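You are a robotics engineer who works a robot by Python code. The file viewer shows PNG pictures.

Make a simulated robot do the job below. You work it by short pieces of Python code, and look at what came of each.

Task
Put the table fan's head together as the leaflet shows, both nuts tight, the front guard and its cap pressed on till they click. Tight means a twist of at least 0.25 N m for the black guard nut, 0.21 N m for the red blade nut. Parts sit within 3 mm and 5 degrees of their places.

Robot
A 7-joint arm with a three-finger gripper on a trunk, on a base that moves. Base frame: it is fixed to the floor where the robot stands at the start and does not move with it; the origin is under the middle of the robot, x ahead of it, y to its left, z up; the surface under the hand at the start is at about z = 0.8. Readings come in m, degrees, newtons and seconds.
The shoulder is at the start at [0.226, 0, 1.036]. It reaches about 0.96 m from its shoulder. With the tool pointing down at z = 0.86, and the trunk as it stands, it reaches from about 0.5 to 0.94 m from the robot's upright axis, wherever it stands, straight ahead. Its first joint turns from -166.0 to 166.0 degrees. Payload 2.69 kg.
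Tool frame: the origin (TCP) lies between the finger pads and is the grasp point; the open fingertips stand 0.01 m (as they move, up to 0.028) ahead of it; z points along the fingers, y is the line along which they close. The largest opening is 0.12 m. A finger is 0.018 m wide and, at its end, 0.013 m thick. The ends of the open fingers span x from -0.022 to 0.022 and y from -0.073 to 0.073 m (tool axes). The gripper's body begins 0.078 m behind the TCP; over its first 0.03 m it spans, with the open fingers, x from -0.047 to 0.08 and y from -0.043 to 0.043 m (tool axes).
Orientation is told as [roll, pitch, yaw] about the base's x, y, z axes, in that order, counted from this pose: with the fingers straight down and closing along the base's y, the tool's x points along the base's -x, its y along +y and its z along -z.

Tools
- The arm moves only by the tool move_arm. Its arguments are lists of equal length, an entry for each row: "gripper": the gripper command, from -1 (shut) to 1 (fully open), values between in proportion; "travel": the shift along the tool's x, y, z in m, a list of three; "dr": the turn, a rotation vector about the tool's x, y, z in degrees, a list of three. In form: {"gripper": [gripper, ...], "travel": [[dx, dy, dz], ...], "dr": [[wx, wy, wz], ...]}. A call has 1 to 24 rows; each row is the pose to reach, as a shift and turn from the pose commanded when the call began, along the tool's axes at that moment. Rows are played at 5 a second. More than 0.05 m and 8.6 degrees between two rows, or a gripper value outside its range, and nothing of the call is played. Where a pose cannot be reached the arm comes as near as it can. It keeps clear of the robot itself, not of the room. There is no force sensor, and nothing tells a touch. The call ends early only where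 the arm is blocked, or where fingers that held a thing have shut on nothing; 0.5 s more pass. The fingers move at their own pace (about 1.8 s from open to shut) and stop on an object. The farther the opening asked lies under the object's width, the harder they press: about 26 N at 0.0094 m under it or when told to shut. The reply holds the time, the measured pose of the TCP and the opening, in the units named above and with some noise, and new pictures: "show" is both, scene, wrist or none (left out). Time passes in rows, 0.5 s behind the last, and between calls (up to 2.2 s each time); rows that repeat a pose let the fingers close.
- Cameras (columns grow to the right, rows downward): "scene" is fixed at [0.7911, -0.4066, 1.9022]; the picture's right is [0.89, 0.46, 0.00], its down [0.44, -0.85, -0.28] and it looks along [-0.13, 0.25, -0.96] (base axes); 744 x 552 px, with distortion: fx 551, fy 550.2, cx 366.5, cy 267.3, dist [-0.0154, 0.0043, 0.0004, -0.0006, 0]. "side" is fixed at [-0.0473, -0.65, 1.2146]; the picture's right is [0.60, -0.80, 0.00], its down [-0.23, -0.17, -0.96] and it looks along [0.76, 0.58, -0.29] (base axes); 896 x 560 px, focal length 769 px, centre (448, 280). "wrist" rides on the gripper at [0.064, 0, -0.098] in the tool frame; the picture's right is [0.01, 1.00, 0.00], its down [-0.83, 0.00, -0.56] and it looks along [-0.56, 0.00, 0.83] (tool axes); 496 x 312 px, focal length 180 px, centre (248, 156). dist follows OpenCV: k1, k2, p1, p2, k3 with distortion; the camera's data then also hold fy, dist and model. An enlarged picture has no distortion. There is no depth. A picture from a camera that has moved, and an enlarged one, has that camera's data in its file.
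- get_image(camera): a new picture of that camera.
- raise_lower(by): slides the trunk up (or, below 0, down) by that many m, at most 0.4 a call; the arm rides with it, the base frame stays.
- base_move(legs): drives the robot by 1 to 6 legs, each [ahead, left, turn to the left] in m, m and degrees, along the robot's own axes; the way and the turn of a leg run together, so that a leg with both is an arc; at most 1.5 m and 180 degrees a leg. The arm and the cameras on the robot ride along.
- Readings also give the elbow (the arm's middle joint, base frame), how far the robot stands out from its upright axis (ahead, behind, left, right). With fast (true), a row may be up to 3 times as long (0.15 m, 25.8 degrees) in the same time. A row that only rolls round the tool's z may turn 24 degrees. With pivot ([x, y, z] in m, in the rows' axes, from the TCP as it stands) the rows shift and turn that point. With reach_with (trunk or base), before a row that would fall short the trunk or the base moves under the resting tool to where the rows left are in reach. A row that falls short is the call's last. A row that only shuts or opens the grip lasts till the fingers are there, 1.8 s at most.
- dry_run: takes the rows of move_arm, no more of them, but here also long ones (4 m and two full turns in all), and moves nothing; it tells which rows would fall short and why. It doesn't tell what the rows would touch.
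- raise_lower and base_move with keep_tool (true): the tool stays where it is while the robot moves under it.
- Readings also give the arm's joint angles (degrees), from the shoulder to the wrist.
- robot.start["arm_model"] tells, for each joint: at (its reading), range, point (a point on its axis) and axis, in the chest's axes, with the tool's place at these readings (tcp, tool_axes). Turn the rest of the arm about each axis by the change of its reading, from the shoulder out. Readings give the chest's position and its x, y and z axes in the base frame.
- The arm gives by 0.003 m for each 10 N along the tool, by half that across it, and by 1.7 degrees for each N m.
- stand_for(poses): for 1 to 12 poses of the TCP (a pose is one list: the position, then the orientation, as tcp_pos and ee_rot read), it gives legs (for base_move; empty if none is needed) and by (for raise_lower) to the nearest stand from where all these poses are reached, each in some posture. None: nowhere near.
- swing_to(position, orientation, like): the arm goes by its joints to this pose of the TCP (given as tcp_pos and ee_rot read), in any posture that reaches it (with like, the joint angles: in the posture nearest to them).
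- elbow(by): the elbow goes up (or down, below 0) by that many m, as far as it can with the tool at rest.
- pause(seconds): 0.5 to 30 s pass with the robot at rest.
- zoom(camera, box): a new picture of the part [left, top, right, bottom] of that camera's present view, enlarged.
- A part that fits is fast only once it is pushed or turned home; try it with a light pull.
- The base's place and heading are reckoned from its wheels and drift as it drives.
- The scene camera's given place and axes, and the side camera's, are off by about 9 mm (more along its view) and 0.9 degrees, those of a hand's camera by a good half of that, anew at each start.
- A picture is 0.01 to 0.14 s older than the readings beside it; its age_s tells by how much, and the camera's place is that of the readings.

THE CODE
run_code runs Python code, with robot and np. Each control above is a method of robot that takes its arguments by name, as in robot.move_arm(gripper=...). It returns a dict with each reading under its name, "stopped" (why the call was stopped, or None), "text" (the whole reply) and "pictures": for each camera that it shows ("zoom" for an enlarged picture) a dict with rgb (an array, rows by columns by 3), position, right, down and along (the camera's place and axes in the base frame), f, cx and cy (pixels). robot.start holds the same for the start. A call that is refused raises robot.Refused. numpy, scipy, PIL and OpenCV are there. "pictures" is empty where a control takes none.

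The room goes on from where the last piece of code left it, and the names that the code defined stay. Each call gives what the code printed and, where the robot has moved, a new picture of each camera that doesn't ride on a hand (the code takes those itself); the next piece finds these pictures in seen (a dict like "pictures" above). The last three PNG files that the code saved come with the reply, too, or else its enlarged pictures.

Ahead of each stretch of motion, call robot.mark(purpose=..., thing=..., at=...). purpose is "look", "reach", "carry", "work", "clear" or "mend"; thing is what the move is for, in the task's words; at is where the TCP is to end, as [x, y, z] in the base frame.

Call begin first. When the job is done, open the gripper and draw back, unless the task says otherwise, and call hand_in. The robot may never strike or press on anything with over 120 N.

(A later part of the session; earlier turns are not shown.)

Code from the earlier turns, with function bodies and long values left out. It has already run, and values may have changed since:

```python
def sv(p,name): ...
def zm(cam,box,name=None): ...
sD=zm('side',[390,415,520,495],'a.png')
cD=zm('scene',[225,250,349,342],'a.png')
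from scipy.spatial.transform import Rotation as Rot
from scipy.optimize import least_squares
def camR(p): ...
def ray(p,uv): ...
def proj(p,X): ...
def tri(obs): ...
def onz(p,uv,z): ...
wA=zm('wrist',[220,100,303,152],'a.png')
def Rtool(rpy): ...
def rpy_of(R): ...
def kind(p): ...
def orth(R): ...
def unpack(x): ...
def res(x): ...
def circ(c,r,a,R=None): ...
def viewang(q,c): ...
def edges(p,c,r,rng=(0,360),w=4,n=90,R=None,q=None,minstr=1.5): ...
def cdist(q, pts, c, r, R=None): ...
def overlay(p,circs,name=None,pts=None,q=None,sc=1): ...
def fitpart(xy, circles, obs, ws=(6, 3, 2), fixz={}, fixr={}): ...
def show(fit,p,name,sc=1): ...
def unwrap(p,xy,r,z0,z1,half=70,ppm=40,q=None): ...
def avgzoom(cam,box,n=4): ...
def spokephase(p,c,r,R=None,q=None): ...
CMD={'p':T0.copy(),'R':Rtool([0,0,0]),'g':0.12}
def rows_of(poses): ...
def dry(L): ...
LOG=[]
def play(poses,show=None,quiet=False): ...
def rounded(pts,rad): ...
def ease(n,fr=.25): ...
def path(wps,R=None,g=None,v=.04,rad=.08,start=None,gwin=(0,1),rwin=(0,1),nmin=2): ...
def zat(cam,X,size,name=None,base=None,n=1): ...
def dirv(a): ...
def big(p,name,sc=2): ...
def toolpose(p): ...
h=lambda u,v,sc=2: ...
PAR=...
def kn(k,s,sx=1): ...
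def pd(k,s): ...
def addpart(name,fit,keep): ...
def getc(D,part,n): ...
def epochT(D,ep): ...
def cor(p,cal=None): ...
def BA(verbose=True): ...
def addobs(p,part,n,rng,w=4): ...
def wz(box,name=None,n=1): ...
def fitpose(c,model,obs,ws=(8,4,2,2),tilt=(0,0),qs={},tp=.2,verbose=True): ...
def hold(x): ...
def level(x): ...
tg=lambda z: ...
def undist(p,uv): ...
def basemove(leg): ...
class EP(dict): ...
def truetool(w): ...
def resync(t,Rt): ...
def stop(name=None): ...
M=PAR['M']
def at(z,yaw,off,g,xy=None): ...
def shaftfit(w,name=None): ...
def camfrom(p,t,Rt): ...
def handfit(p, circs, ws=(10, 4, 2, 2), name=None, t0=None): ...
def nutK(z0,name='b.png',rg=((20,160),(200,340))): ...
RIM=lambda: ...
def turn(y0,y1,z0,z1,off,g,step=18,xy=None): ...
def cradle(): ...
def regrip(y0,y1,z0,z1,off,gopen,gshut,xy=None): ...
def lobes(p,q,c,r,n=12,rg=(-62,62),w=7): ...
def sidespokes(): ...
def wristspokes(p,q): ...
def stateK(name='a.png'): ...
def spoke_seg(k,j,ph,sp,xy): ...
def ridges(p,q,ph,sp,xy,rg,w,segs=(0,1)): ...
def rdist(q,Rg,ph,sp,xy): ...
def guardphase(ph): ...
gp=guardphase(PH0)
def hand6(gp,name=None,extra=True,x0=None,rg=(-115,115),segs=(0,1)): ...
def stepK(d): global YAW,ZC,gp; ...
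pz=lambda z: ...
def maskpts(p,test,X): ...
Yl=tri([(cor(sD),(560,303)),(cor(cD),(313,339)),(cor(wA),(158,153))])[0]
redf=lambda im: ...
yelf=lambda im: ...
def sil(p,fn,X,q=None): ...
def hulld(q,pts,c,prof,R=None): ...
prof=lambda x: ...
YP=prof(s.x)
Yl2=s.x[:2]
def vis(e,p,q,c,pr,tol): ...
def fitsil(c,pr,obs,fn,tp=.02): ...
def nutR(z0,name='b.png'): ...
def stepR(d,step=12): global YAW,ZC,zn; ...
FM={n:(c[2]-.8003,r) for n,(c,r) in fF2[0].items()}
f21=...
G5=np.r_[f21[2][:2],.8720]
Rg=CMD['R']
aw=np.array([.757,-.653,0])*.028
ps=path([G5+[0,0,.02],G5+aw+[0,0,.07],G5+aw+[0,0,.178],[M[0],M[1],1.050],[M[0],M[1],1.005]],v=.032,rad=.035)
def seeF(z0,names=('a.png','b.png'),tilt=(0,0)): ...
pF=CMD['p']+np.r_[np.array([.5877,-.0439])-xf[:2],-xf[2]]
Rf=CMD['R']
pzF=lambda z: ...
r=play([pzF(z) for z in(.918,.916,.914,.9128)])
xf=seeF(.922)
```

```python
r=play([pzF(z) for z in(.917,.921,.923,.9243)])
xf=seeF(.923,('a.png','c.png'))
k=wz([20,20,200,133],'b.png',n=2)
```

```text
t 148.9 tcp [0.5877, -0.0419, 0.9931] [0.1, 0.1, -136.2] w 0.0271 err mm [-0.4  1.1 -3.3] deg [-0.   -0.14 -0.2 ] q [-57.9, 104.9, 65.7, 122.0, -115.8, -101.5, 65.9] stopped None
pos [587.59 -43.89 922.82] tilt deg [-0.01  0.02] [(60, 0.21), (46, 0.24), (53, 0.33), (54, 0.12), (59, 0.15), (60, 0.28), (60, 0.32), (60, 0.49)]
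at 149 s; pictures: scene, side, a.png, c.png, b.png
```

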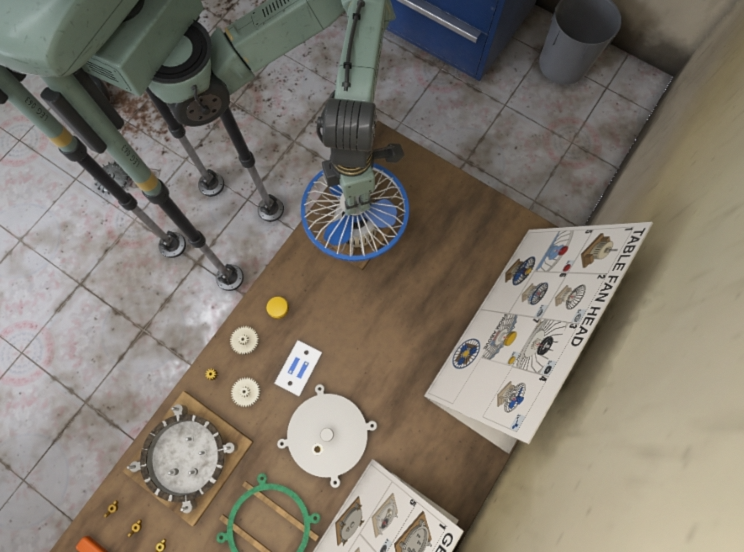

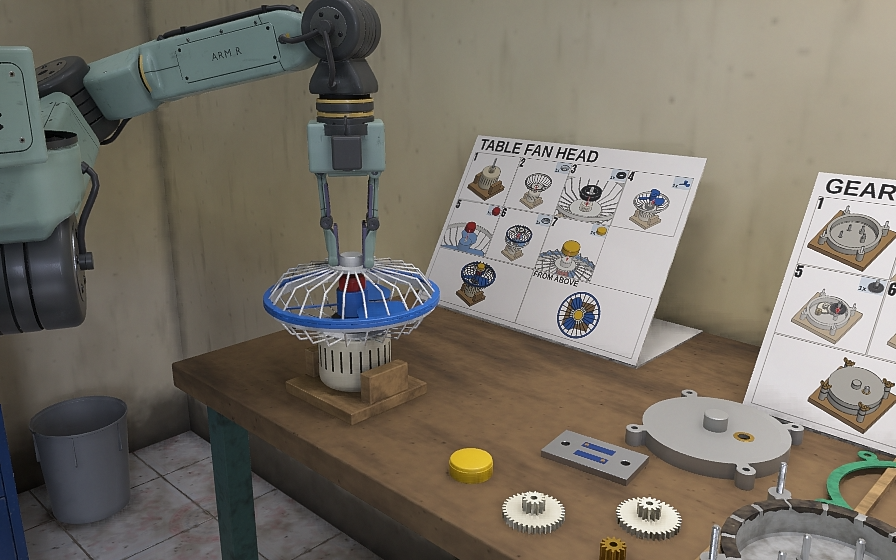

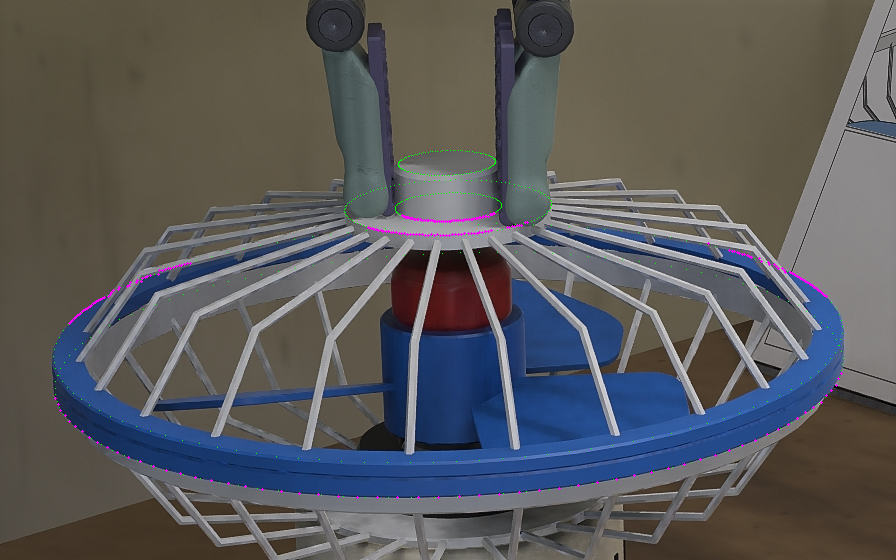

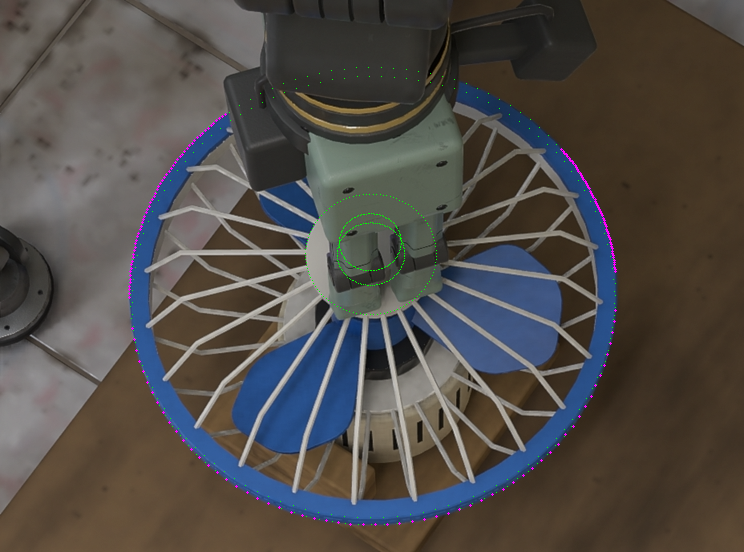

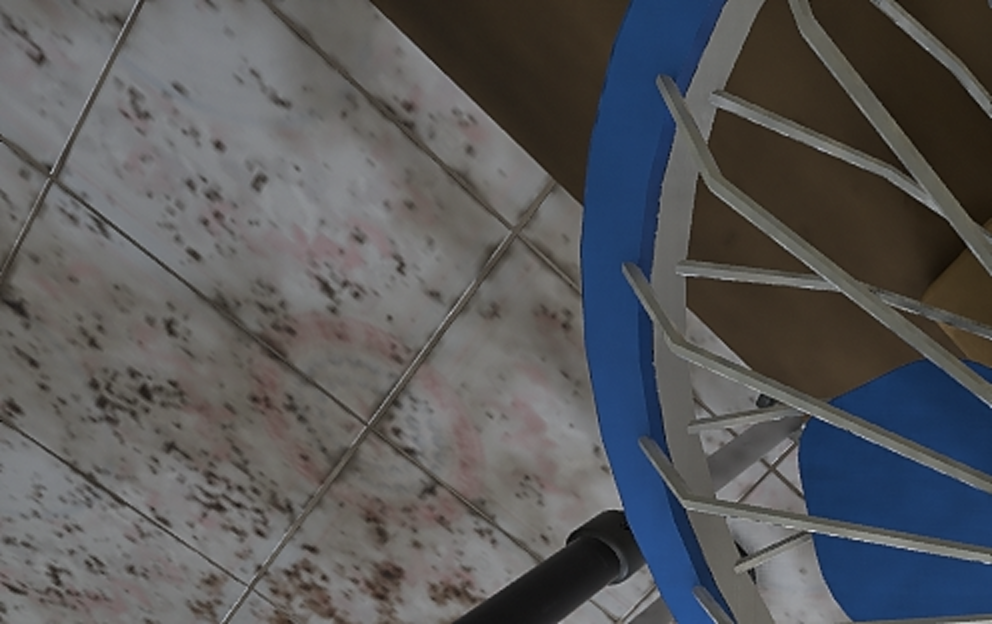

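```python
robot.mark(purpose='clear',thing='front guard',at=[float(M[0]),float(M[1]),1.03])
p0=CMD['p'].copy();play([(p0,Rf,.044)],quiet=True)
robot.mark(purpose='reach',thing='cap',at=[float(Yl2[0]),float(Yl2[1]),.833])
r=play(path([[p0[0],p0[1],1.04],[Yl2[0],Yl2[1],1.01],[Yl2[0],Yl2[1],.855]],g=.062,v=.038,rad=.05,gwin=(.15,.7)))
w22k=wz([160,60,340,173],n=2);s22=zat('side',Yl+[0,0,.02],6,'b.png');q22=camfrom(w22k,CMD['p'],CMD['R'])
e=sil(w22k,yelf,Yl-[0,0,.006],q22)
s=least_squares(lambda x:hulld(q22,e,x,YP),np.r_[Yl2,.8003],loss='soft_l1',f_scale=.5,x_scale=1e-3);print('from hand',s.x*1000,np.median(abs(s.fun)),Yl2);yh=s.x
overlay(w22k,[(s.x+[0,0,z],r) for z,r in YP],'a.png',e,q=q22,sc=2)
for sg in(1,-1): print(proj(cor(s22),CMD['p']+CMD['R']@[-PAR['gx'][0]-(.013 if sg>0 else 0),sg*.0443,PAR['g35'][1]-.0016]))
xf=seeF(.923,None)
```

```text
t 152.9 tcp [0.519, -0.263, 0.8529] [0.1, 0.2, -136.2] w 0.0622 err mm [-0.7  2.  -2.1] deg [ 0.07 -0.21 -0.2 ] q [-20.9, 102.8, 87.9, 124.6, -101.5, -84.6, 32.6] stopped None
from hand [ 519.3012 -265.756   799.8164] 0.4772768947837065 [ 0.5197 -0.265 ]
[[752.8588  90.4932]]
[[190.3637  85.5146]]
pos [587.72 -43.83 922.79] tilt deg [-0.02  0.  ] [(56, 0.15), (46, 0.44), (53, 0.2), (60, 0.13), (60, 0.23), (60, 0.12), (18, 0.53), (54, 0.45)]
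at 153 s; pictures: scene, side, b.png, a.png
```

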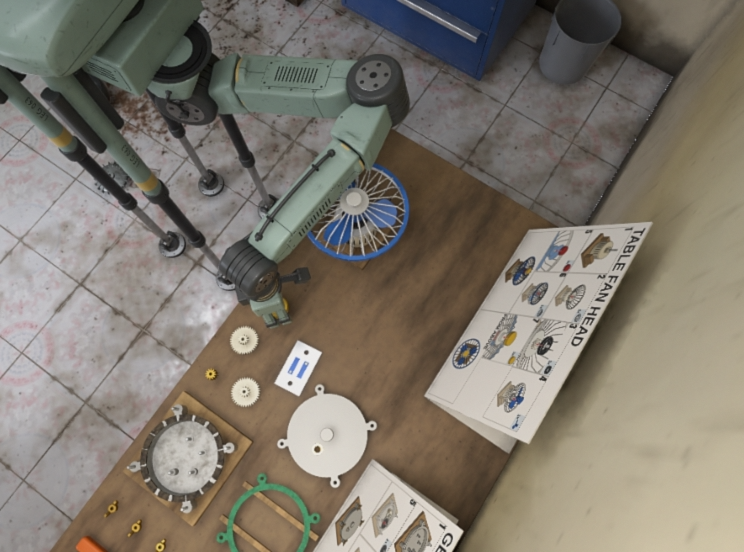

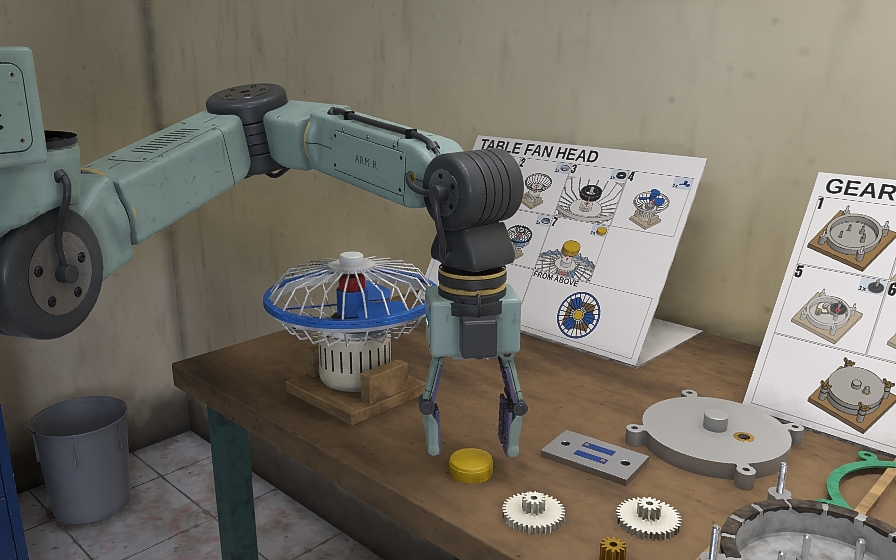

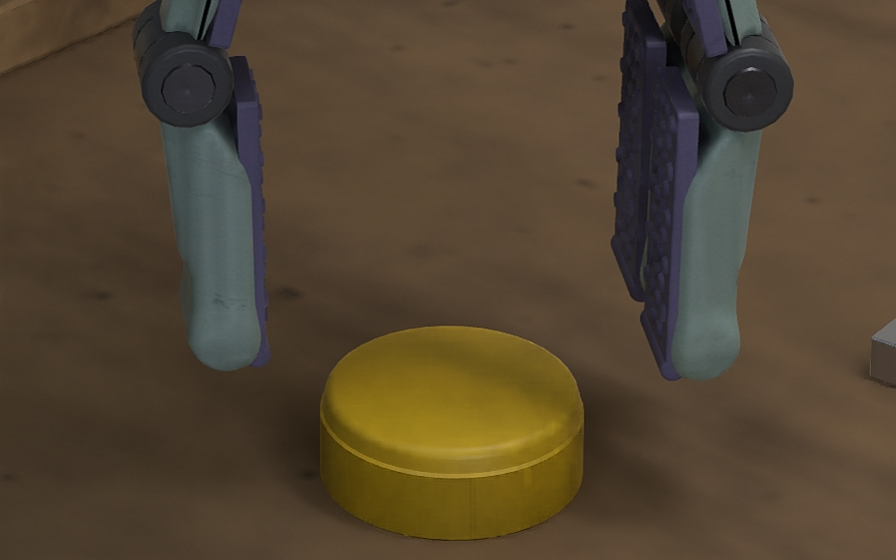

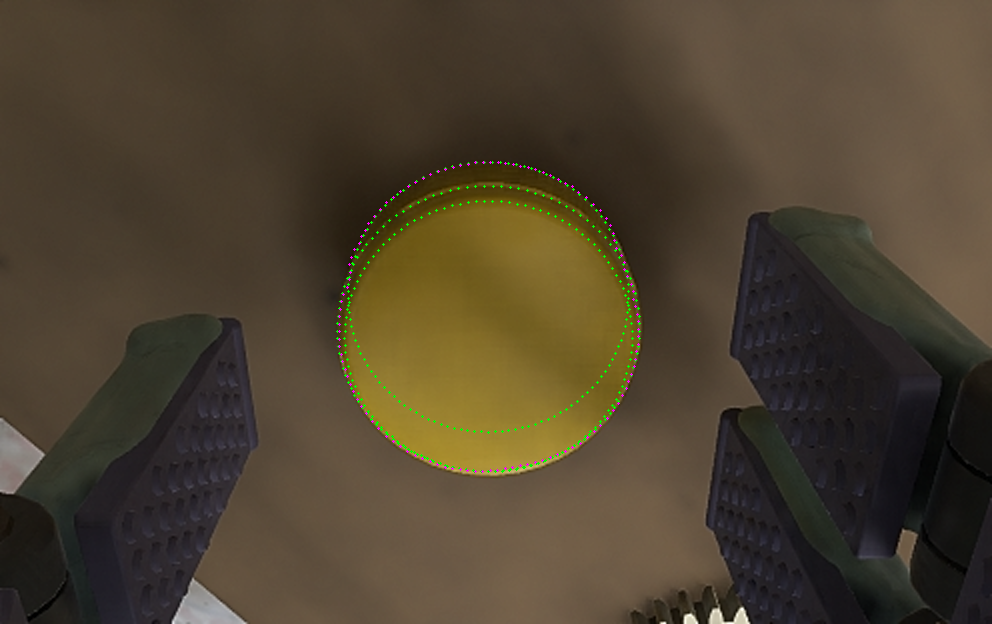

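```python
G6=np.array([.5194,-.2656,.8318]);Rg=CMD['R'];MF=xf[:2].copy()
r=play(path([G6],g=.054,v=.01)+[(G6,Rg,.030)])
assert .039<r['grip_width']<.046
robot.mark(purpose='carry',thing='cap',at=[float(M[0]),float(M[1]),.998])
r=play(path([G6+[0,0,.05],G6+[.012,.04,.2],[MF[0],MF[1],1.034],[MF[0],MF[1],1.0138]],v=.038,rad=.05))
yelf=lambda im:(im[...,1]-im[...,2])/(im[...,1]+im[...,2]+8)-.36
def seeY(z0,names=('a.png','b.png','c.png')):
    s=zat('side',np.r_[M,.98],6,n=3);c=zat('scene',np.r_[M,.98],6,n=2);g=wz([60,0,440,239],n=2);k=wz([170,80,330,181],n=2)
    cF_=np.r_[MF,.9228]
    x,q=handfit(g,[(cF_+[0,0,FM['ro'][0]],FM['ro'][1],(55,125)),(cF_+[0,0,FM['ro'][0]],FM['ro'][1],(235,305)),(cF_+[0,0,FM['ro'][0]],FM['ro'][1],(165,195)),(cF_+[0,0,FM['disc'][0]],FM['disc'][1],(-60,60))],ws=(3,2,1.5),t0=[0,0,z0-(CMD['p'][2]-.0314)])
    qk=camfrom(k,CMD['p']+x[:3],Rot.from_rotvec([x[3],x[4],0]).as_matrix()@CMD['R'])
    xy_,cc,E=fitsil(np.r_[M,z0],YP,[(k,qk),(s,cor(s))],yelf)
    overlay(k,cc+[(cF_+[0,0,FM['disc'][0]],FM['disc'][1])],names[0],E[0],q=qk,sc=2);overlay(s,cc,names[1],E[1]);overlay(c,cc,names[2]);return xy_
xy_=seeY(.9824);print(MF)
```

```text
t 154.7 tcp [0.519, -0.2655, 0.8298] [0.1, 0.2, -136.2] w 0.043 err mm [-0.4  0.1 -2. ] deg [ 0.07 -0.21 -0.2 ] q [-20.4, 100.9, 90.8, 124.9, -98.3, -83.2, 31.9] stopped None
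t 158.1 tcp [0.586, -0.0433, 1.0116] [0.1, 0.2, -136.2] w 0.043 err mm [-1.7  0.5 -2.2] deg [ 0.07 -0.21 -0.2 ] q [-58.0, 107.1, 64.2, 120.3, -118.1, -102.1, 66.7] stopped None
hand-cmd mm [-0.35 -0.07 -0.17] tilt [ 0.1  -0.34] [(46, 0.13), (38, 0.09), (47, 0.07), (45, 0.35)]
pos [587.54 -44.72 982.71] tilt [-0.5   1.05] 1.3893329826617986
[ 0.5877 -0.0438]
at 158 s; pictures: scene, side, a.png, b.png, c.png
```

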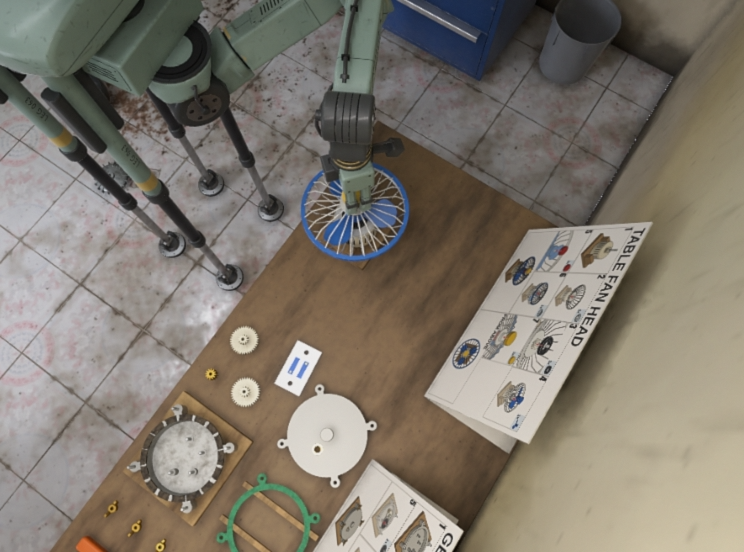

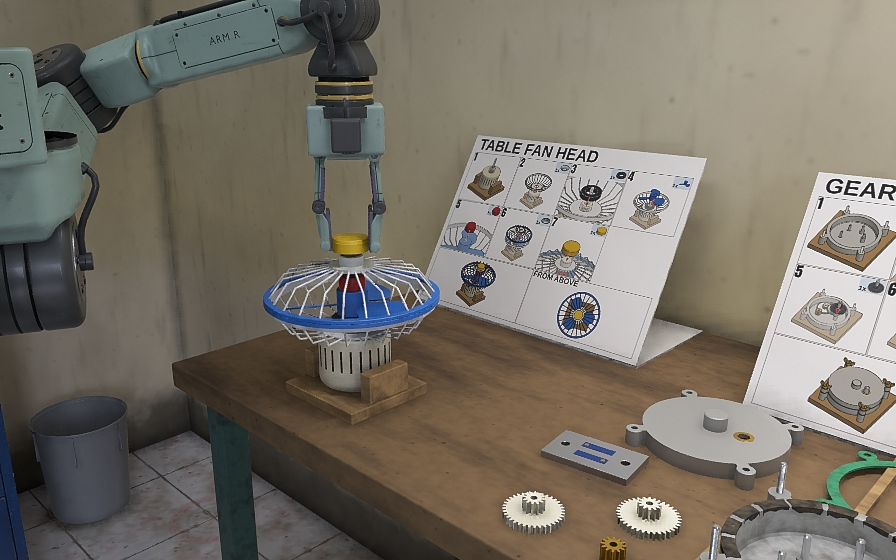

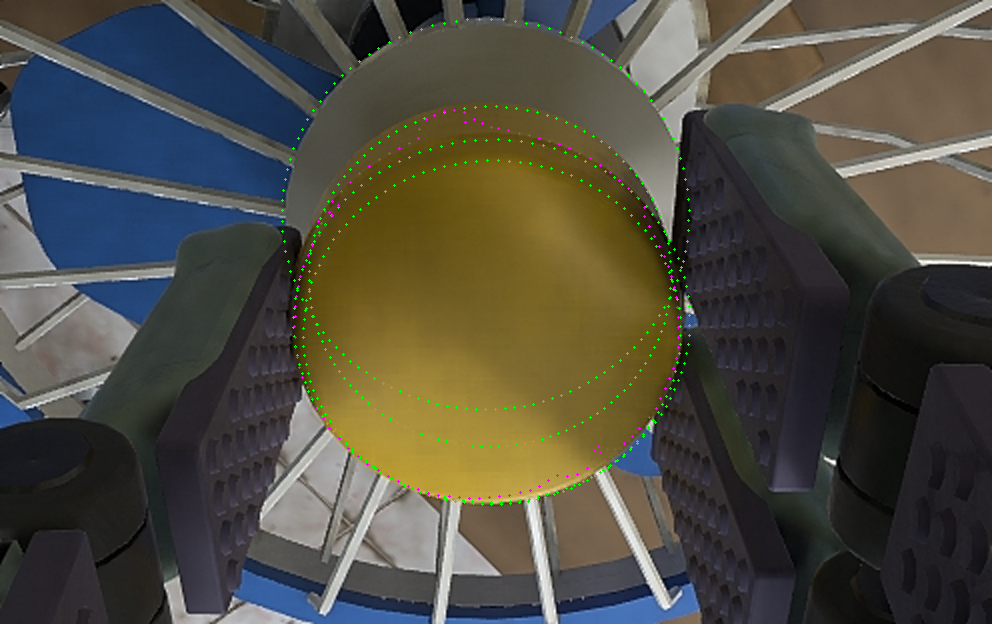

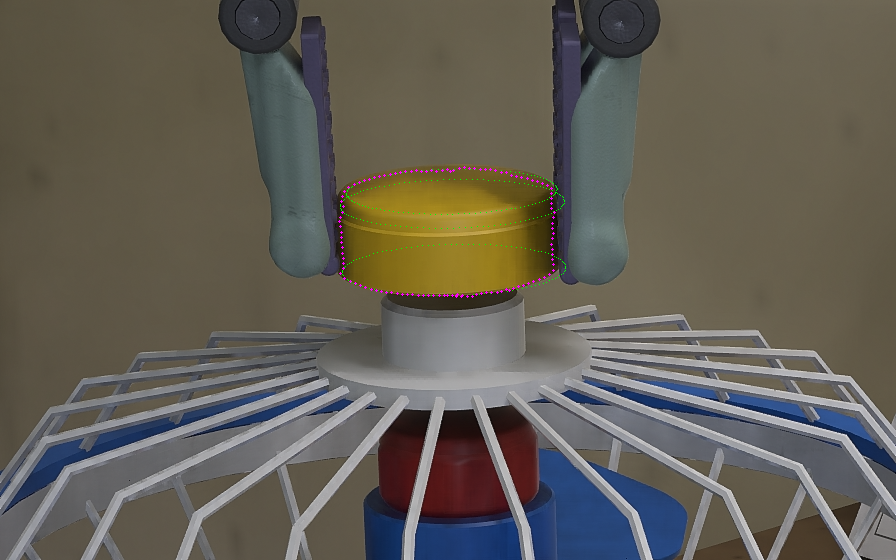

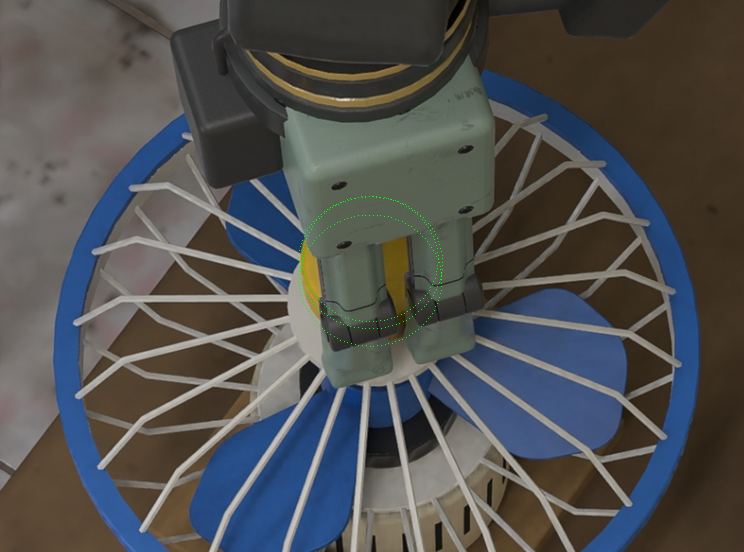

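```python
fY2=fitpart(Yl2,{'m':(.8125,.0218),'b':(.8005,.0218),'t':(.8162,.0206)},[(sD,'m',(-70,70)),(s22,'m',(-70,70)),(sD,'b',(-85,85)),(s22,'b',(-85,85)),(cD,'b',(-70,70)),(wA,'b',(-70,70)),(s22,'t',(120,240)),(cD,'t',(150,210))],ws=(4,3,2))
YM={n:(c[2]-.8003,r) for n,(c,r) in fY2[0].items()}
def seeY(z0,names=('a.png','b.png')):
    s=zat('side',np.r_[M,.98],6,n=3);c=zat('scene',np.r_[M,.98],6,n=2);g=wz([60,0,440,239],n=2);k=wz([170,80,330,181],n=2)
    cF_=np.r_[MF,.9228]
    x,q=handfit(g,[(cF_+[0,0,FM['ro'][0]],FM['ro'][1],(55,125)),(cF_+[0,0,FM['ro'][0]],FM['ro'][1],(235,305)),(cF_+[0,0,FM['ro'][0]],FM['ro'][1],(165,195)),(cF_+[0,0,FM['disc'][0]],FM['disc'][1],(-60,60))],ws=(3,2,1.5),t0=[0,0,z0-(CMD['p'][2]-.0312)])
    qk=camfrom(k,CMD['p']+x[:3],Rot.from_rotvec([x[3],x[4],0]).as_matrix()@CMD['R'])
    f=fitpose(np.r_[MF,z0],YM,[(s,'b',(-80,80)),(s,'m',(-70,70)),(c,'b',(-80,-50)),(k,'b',(-65,65))],tp=.003,qs={id(k):qk},ws=(6,3,2,2))
    overlay(k,list(f[0].values()),names[0],np.vstack([e for a,b,e in f[1] if a is k]),q=qk,sc=2);show(f,s,names[1]);return f[2]
xy_=seeY(.9826);print(MF)
```

```text
xy [ 0.5197 -0.265 ] {'m': (np.float64(0.8125), np.float64(43.96)), 'b': (np.float64(0.8012), np.float64(43.92)), 't': (np.float64(0.8164), np.float64(41.65))} [(90, 0.26), (90, 0.31), (90, 0.22), (90, 0.39), (77, 0.08), (89, 0.21), (90, 0.15), (90, 0.07)]
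hand-cmd mm [-0.36 -0.06 -0.17] tilt [ 0.09 -0.35] [(47, 0.14), (40, 0.12), (47, 0.08), (45, 0.23)]
pos [587.67 -43.64 983.1 ] tilt deg [ 0.13 -0.56] [(37, 0.97), (59, 0.15), (55, 1.43), (59, 0.62)]
[ 0.5877 -0.0438]
at 158 s; pictures: a.png, b.png
```

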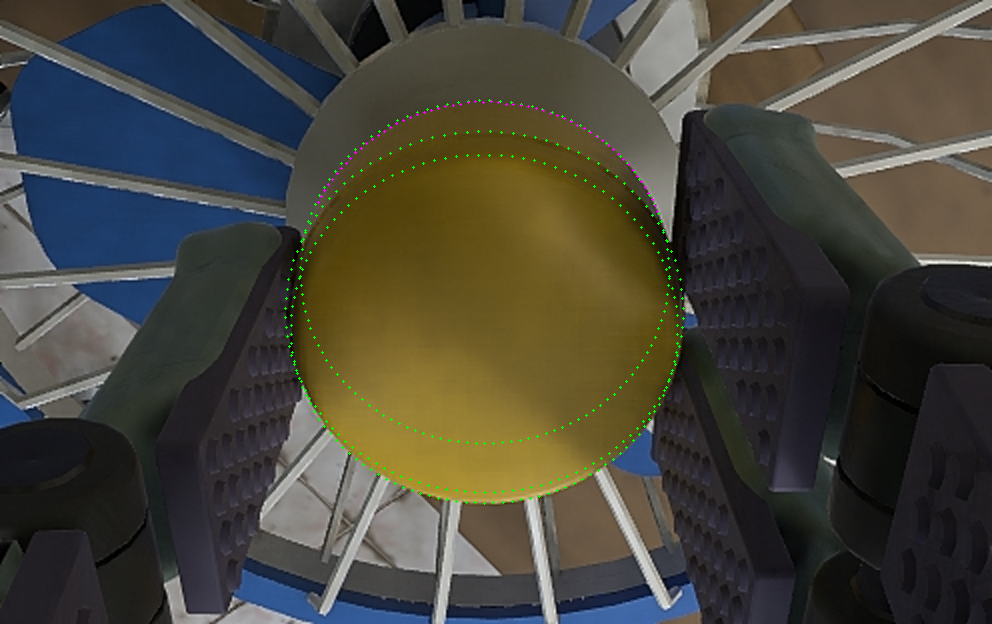

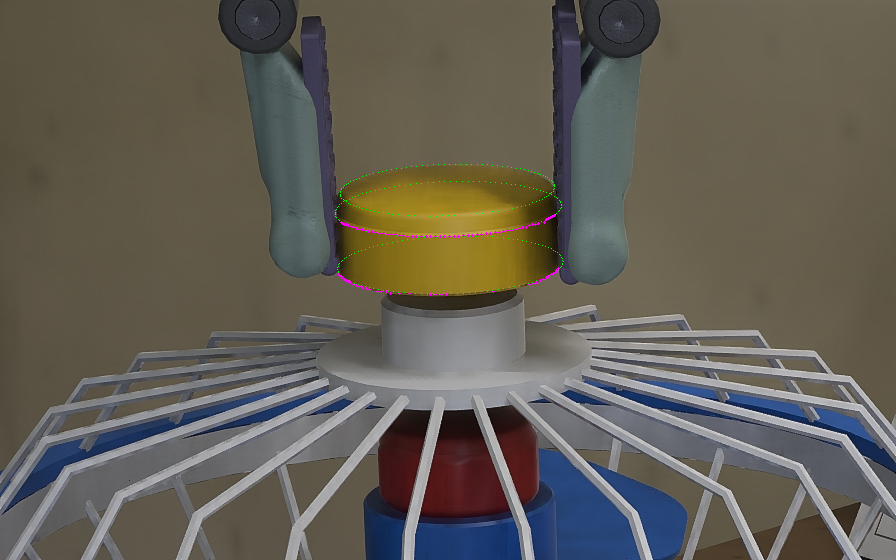

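```python
pY=CMD['p']+[.0002,-.00025,-.9830];Ry=CMD['R']
pzY=lambda z:(pY+[0,0,z],Ry,.030)
r=play([pzY(z) for z in(.981,.978,.975,.972,.969,.967)])
if LOG[-1]['e'][2]<.004:
    robot.mark(purpose='work',thing='cap',at=pzY(.966)[0].tolist())
    r=play([pzY(z) for z in(.9645,.962,.9595,.9576)])
xy_=seeY(.9665)
```

```text
t 159.5 tcp [0.5882, -0.0451, 0.9967] [0.1, 0.2, -136.2] w 0.043 err mm [ 0.3 -1.  -1.1] deg [ 0.07 -0.21 -0.2 ] q [-58.0, 105.8, 65.7, 121.8, -116.4, -101.1, 66.1] stopped None
t 160.4 tcp [0.5871, -0.0433, 0.9957] [0.3, 0.3, -136.1] w 0.043 err mm [-0.8  0.8  7.3] deg [-0.01 -0.42 -0.1 ] q [-58.0, 105.4, 65.8, 122.0, -116.0, -101.0, 66.0] stopped None
hand-cmd mm [-0.34 -0.43  8.24] tilt [ 0.11 -0.34] [(46, 0.19), (41, 0.1), (46, 0.13), (46, 0.56)]
pos [587.95 -44.32 966.18] tilt deg [ 0.04 -1.06] [(43, 1.65), (60, 0.4), (58, 1.01), (60, 0.63)]
at 160 s; pictures: scene, side, a.png, b.png
```

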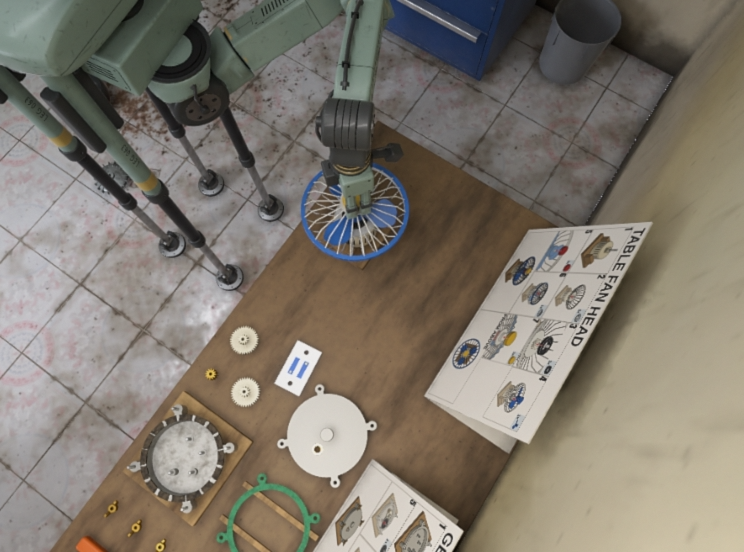

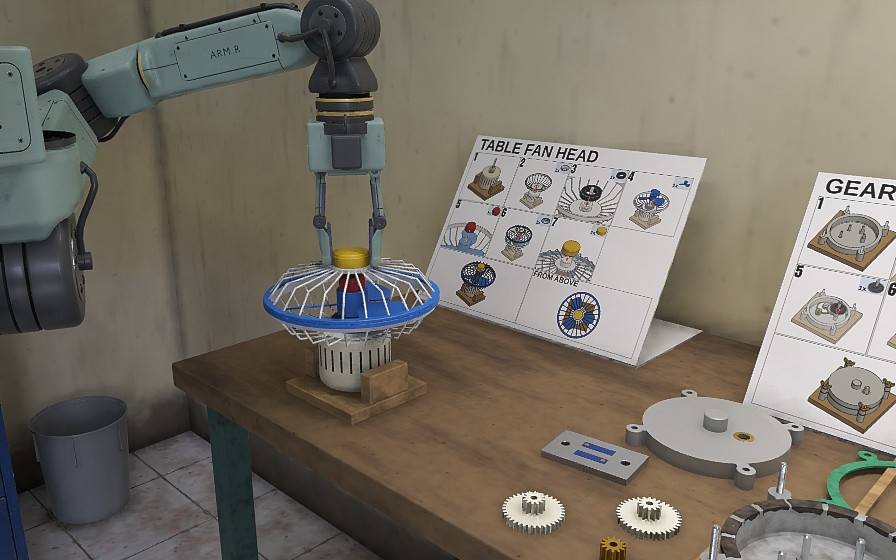

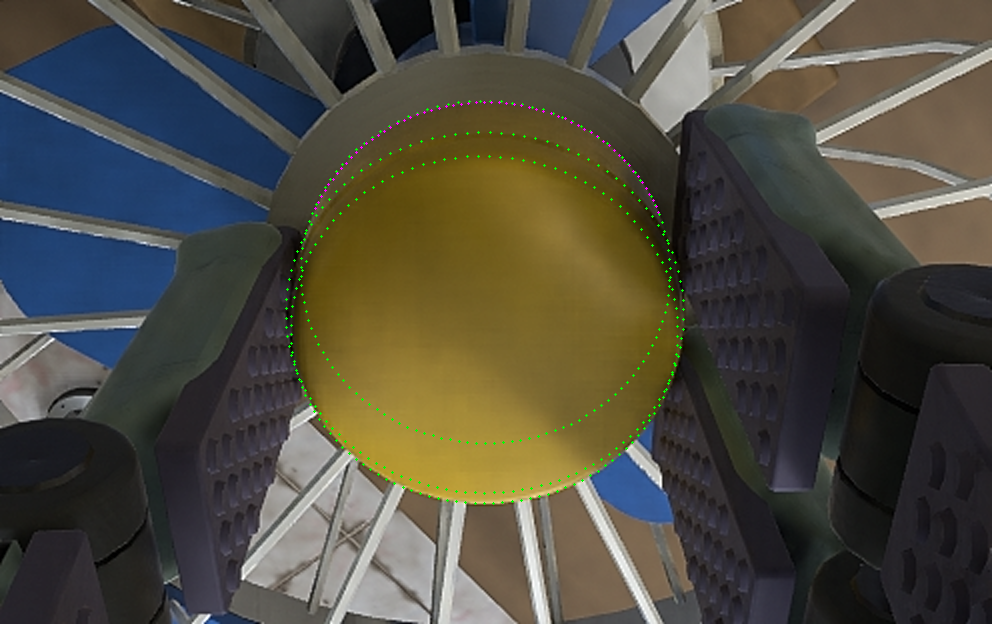

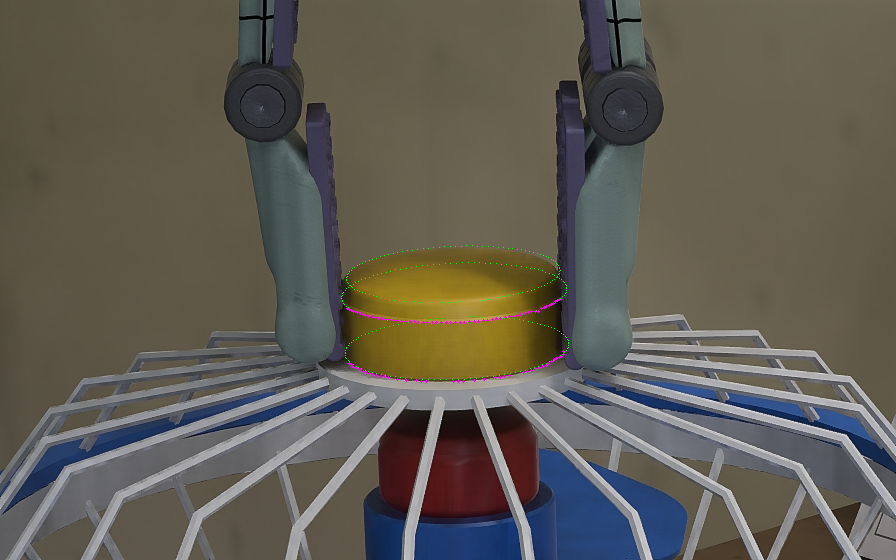

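```python
r=play([pzY(z) for z in(.961,.9645,.9662,.9674)])
xy_=seeY(.9665)
```

```text
t 161.5 tcp [0.5871, -0.0433, 0.9957] [0.3, 0.3, -136.2] w 0.043 err mm [-0.8  0.8 -2.5] deg [-0.01 -0.42 -0.2 ] q [-58.4, 106.0, 65.9, 122.1, -116.4, -100.5, 66.3] stopped None
hand-cmd mm [-0.3  -0.49 -1.58] tilt [ 0.14 -0.29] [(45, 0.15), (42, 0.14), (47, 0.12), (44, 0.63)]
pos [587.96 -44.39 966.25] tilt deg [ 0.04 -0.9 ] [(36, 1.74), (59, 0.3), (55, 1.12), (60, 0.49)]
at 162 s; pictures: scene, side, a.png, b.png
```

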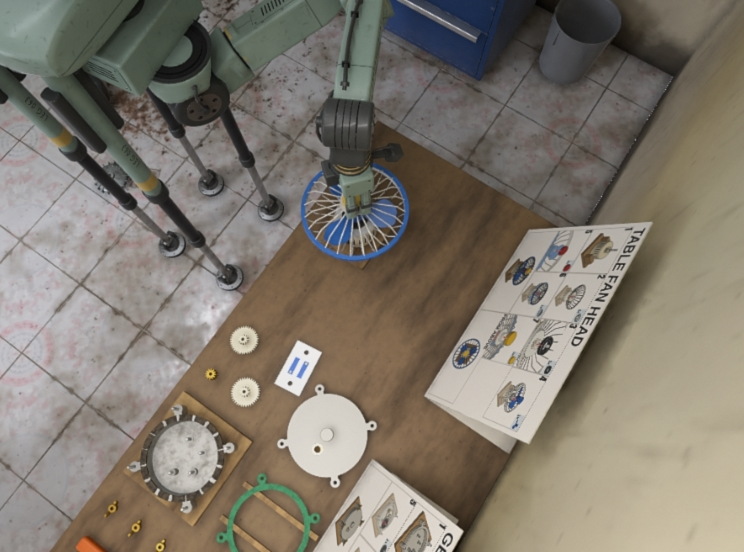

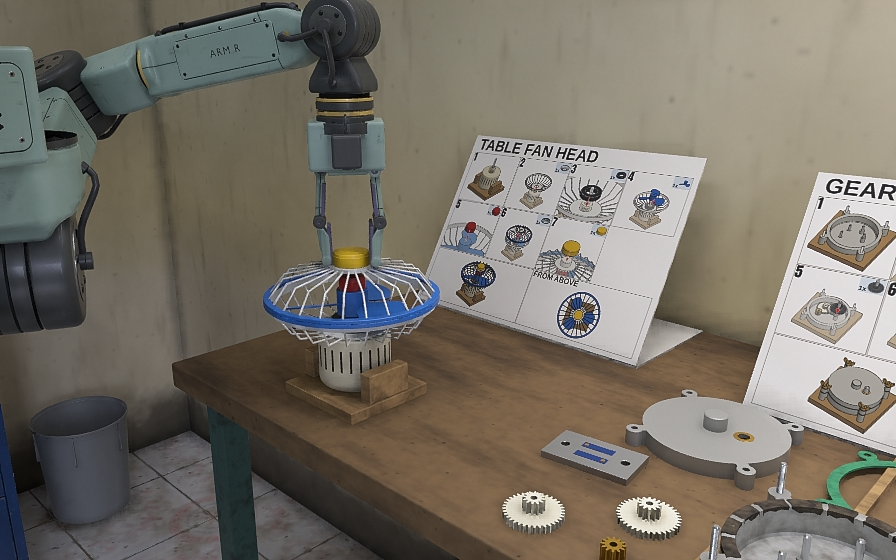

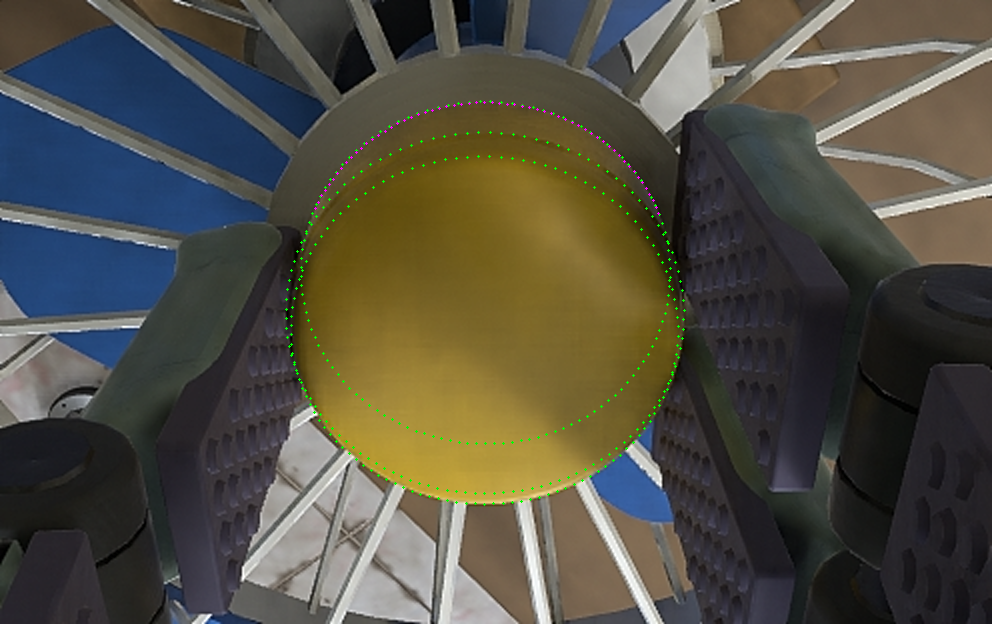

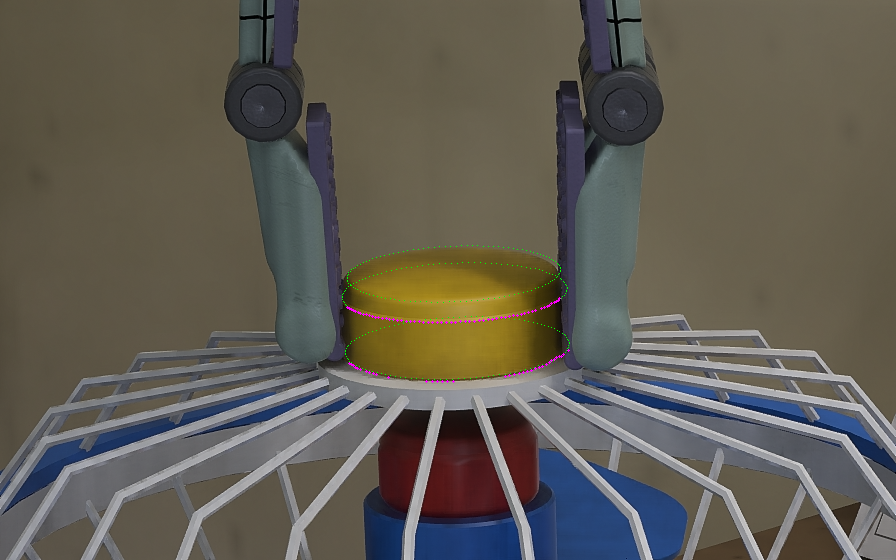

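```python
p0=CMD['p'].copy();end=np.array([.53,-.19,1.09])
robot.mark(purpose='clear',thing='cap',at=end.tolist())
r=play([(p0,Ry,.06)]+path([p0+[0,0,.06],end],g=.12,v=.035,rad=.04,start=(p0,Ry,.06),gwin=(.1,.9)))
xf=seeF(.923,None);cradle()
s=zat('side',np.r_[M,.91],3.2,'a.png',n=2);c=zat('scene',np.r_[M,.94],4.5,'b.png',n=2)
s=zat('side',np.r_[M,.975],6,n=2);c=zat('scene',np.r_[M,.975],6,n=2)
f=fitpose(np.r_[MF,.9662],YM,[(s,'b',(-80,80)),(s,'m',(-70,70)),(c,'b',(-70,70)),(c,'t',(130,230))],ws=(4,2,2))
```

```text
t 164.4 tcp [0.5291, -0.1892, 1.0877] [-0.2, 0.4, -136.1] w 0.12 err mm [-0.9  0.8 -2.3] deg [ 0.42 -0.15 -0.1 ] q [-34.2, 116.6, 59.3, 112.3, -127.2, -105.0, 45.4] stopped None
pos [587.61 -43.87 922.82] tilt deg [-0.    0.01] [(60, 0.21), (46, 0.27), (53, 0.27), (60, 0.12), (30, 0.88), (60, 0.27), (43, 0.45), (59, 0.52)]
cradle corner shift px [(0, 0, 0.96), (0, 0, 0.7), (0, 0, 0.97)] spokes -5.83
pos [587.64 -43.85 965.78] tilt deg [-0.39  0.27] [(42, 1.19), (60, 0.24), (60, 0.07), (60, 0.21)]
at 164 s; pictures: scene, side, a.png, b.png
```

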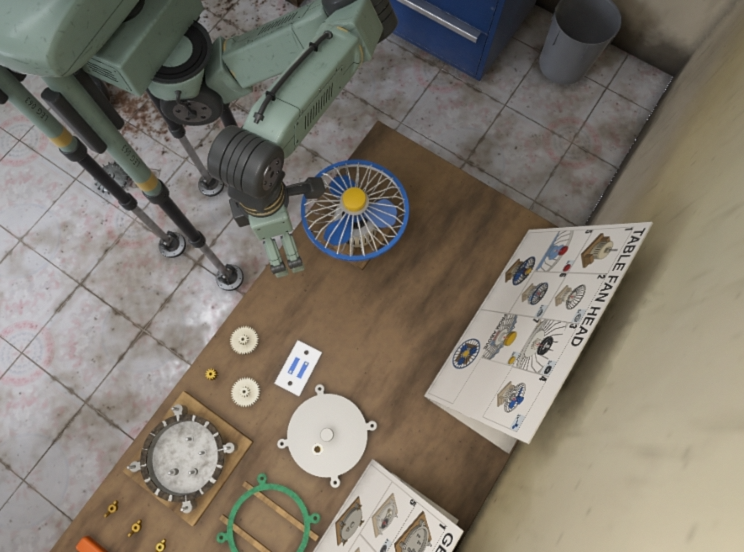

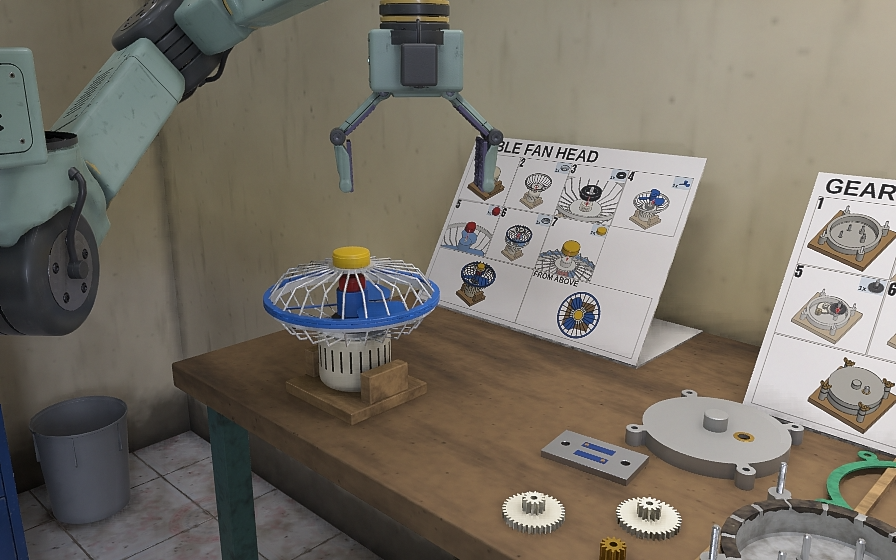

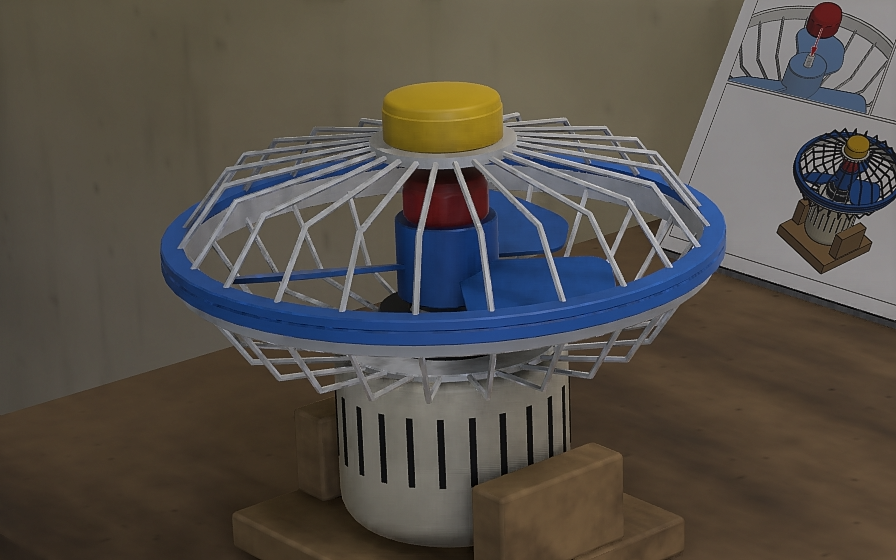

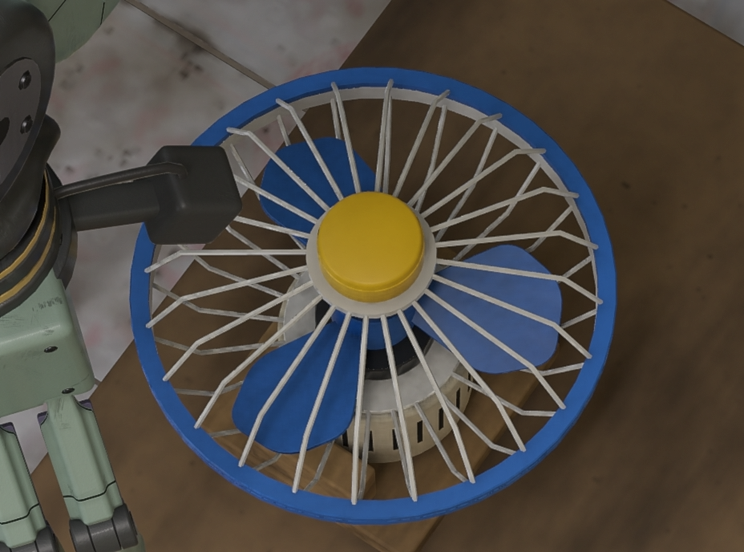

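Request:
hand_in()

```text
Handed in.
```

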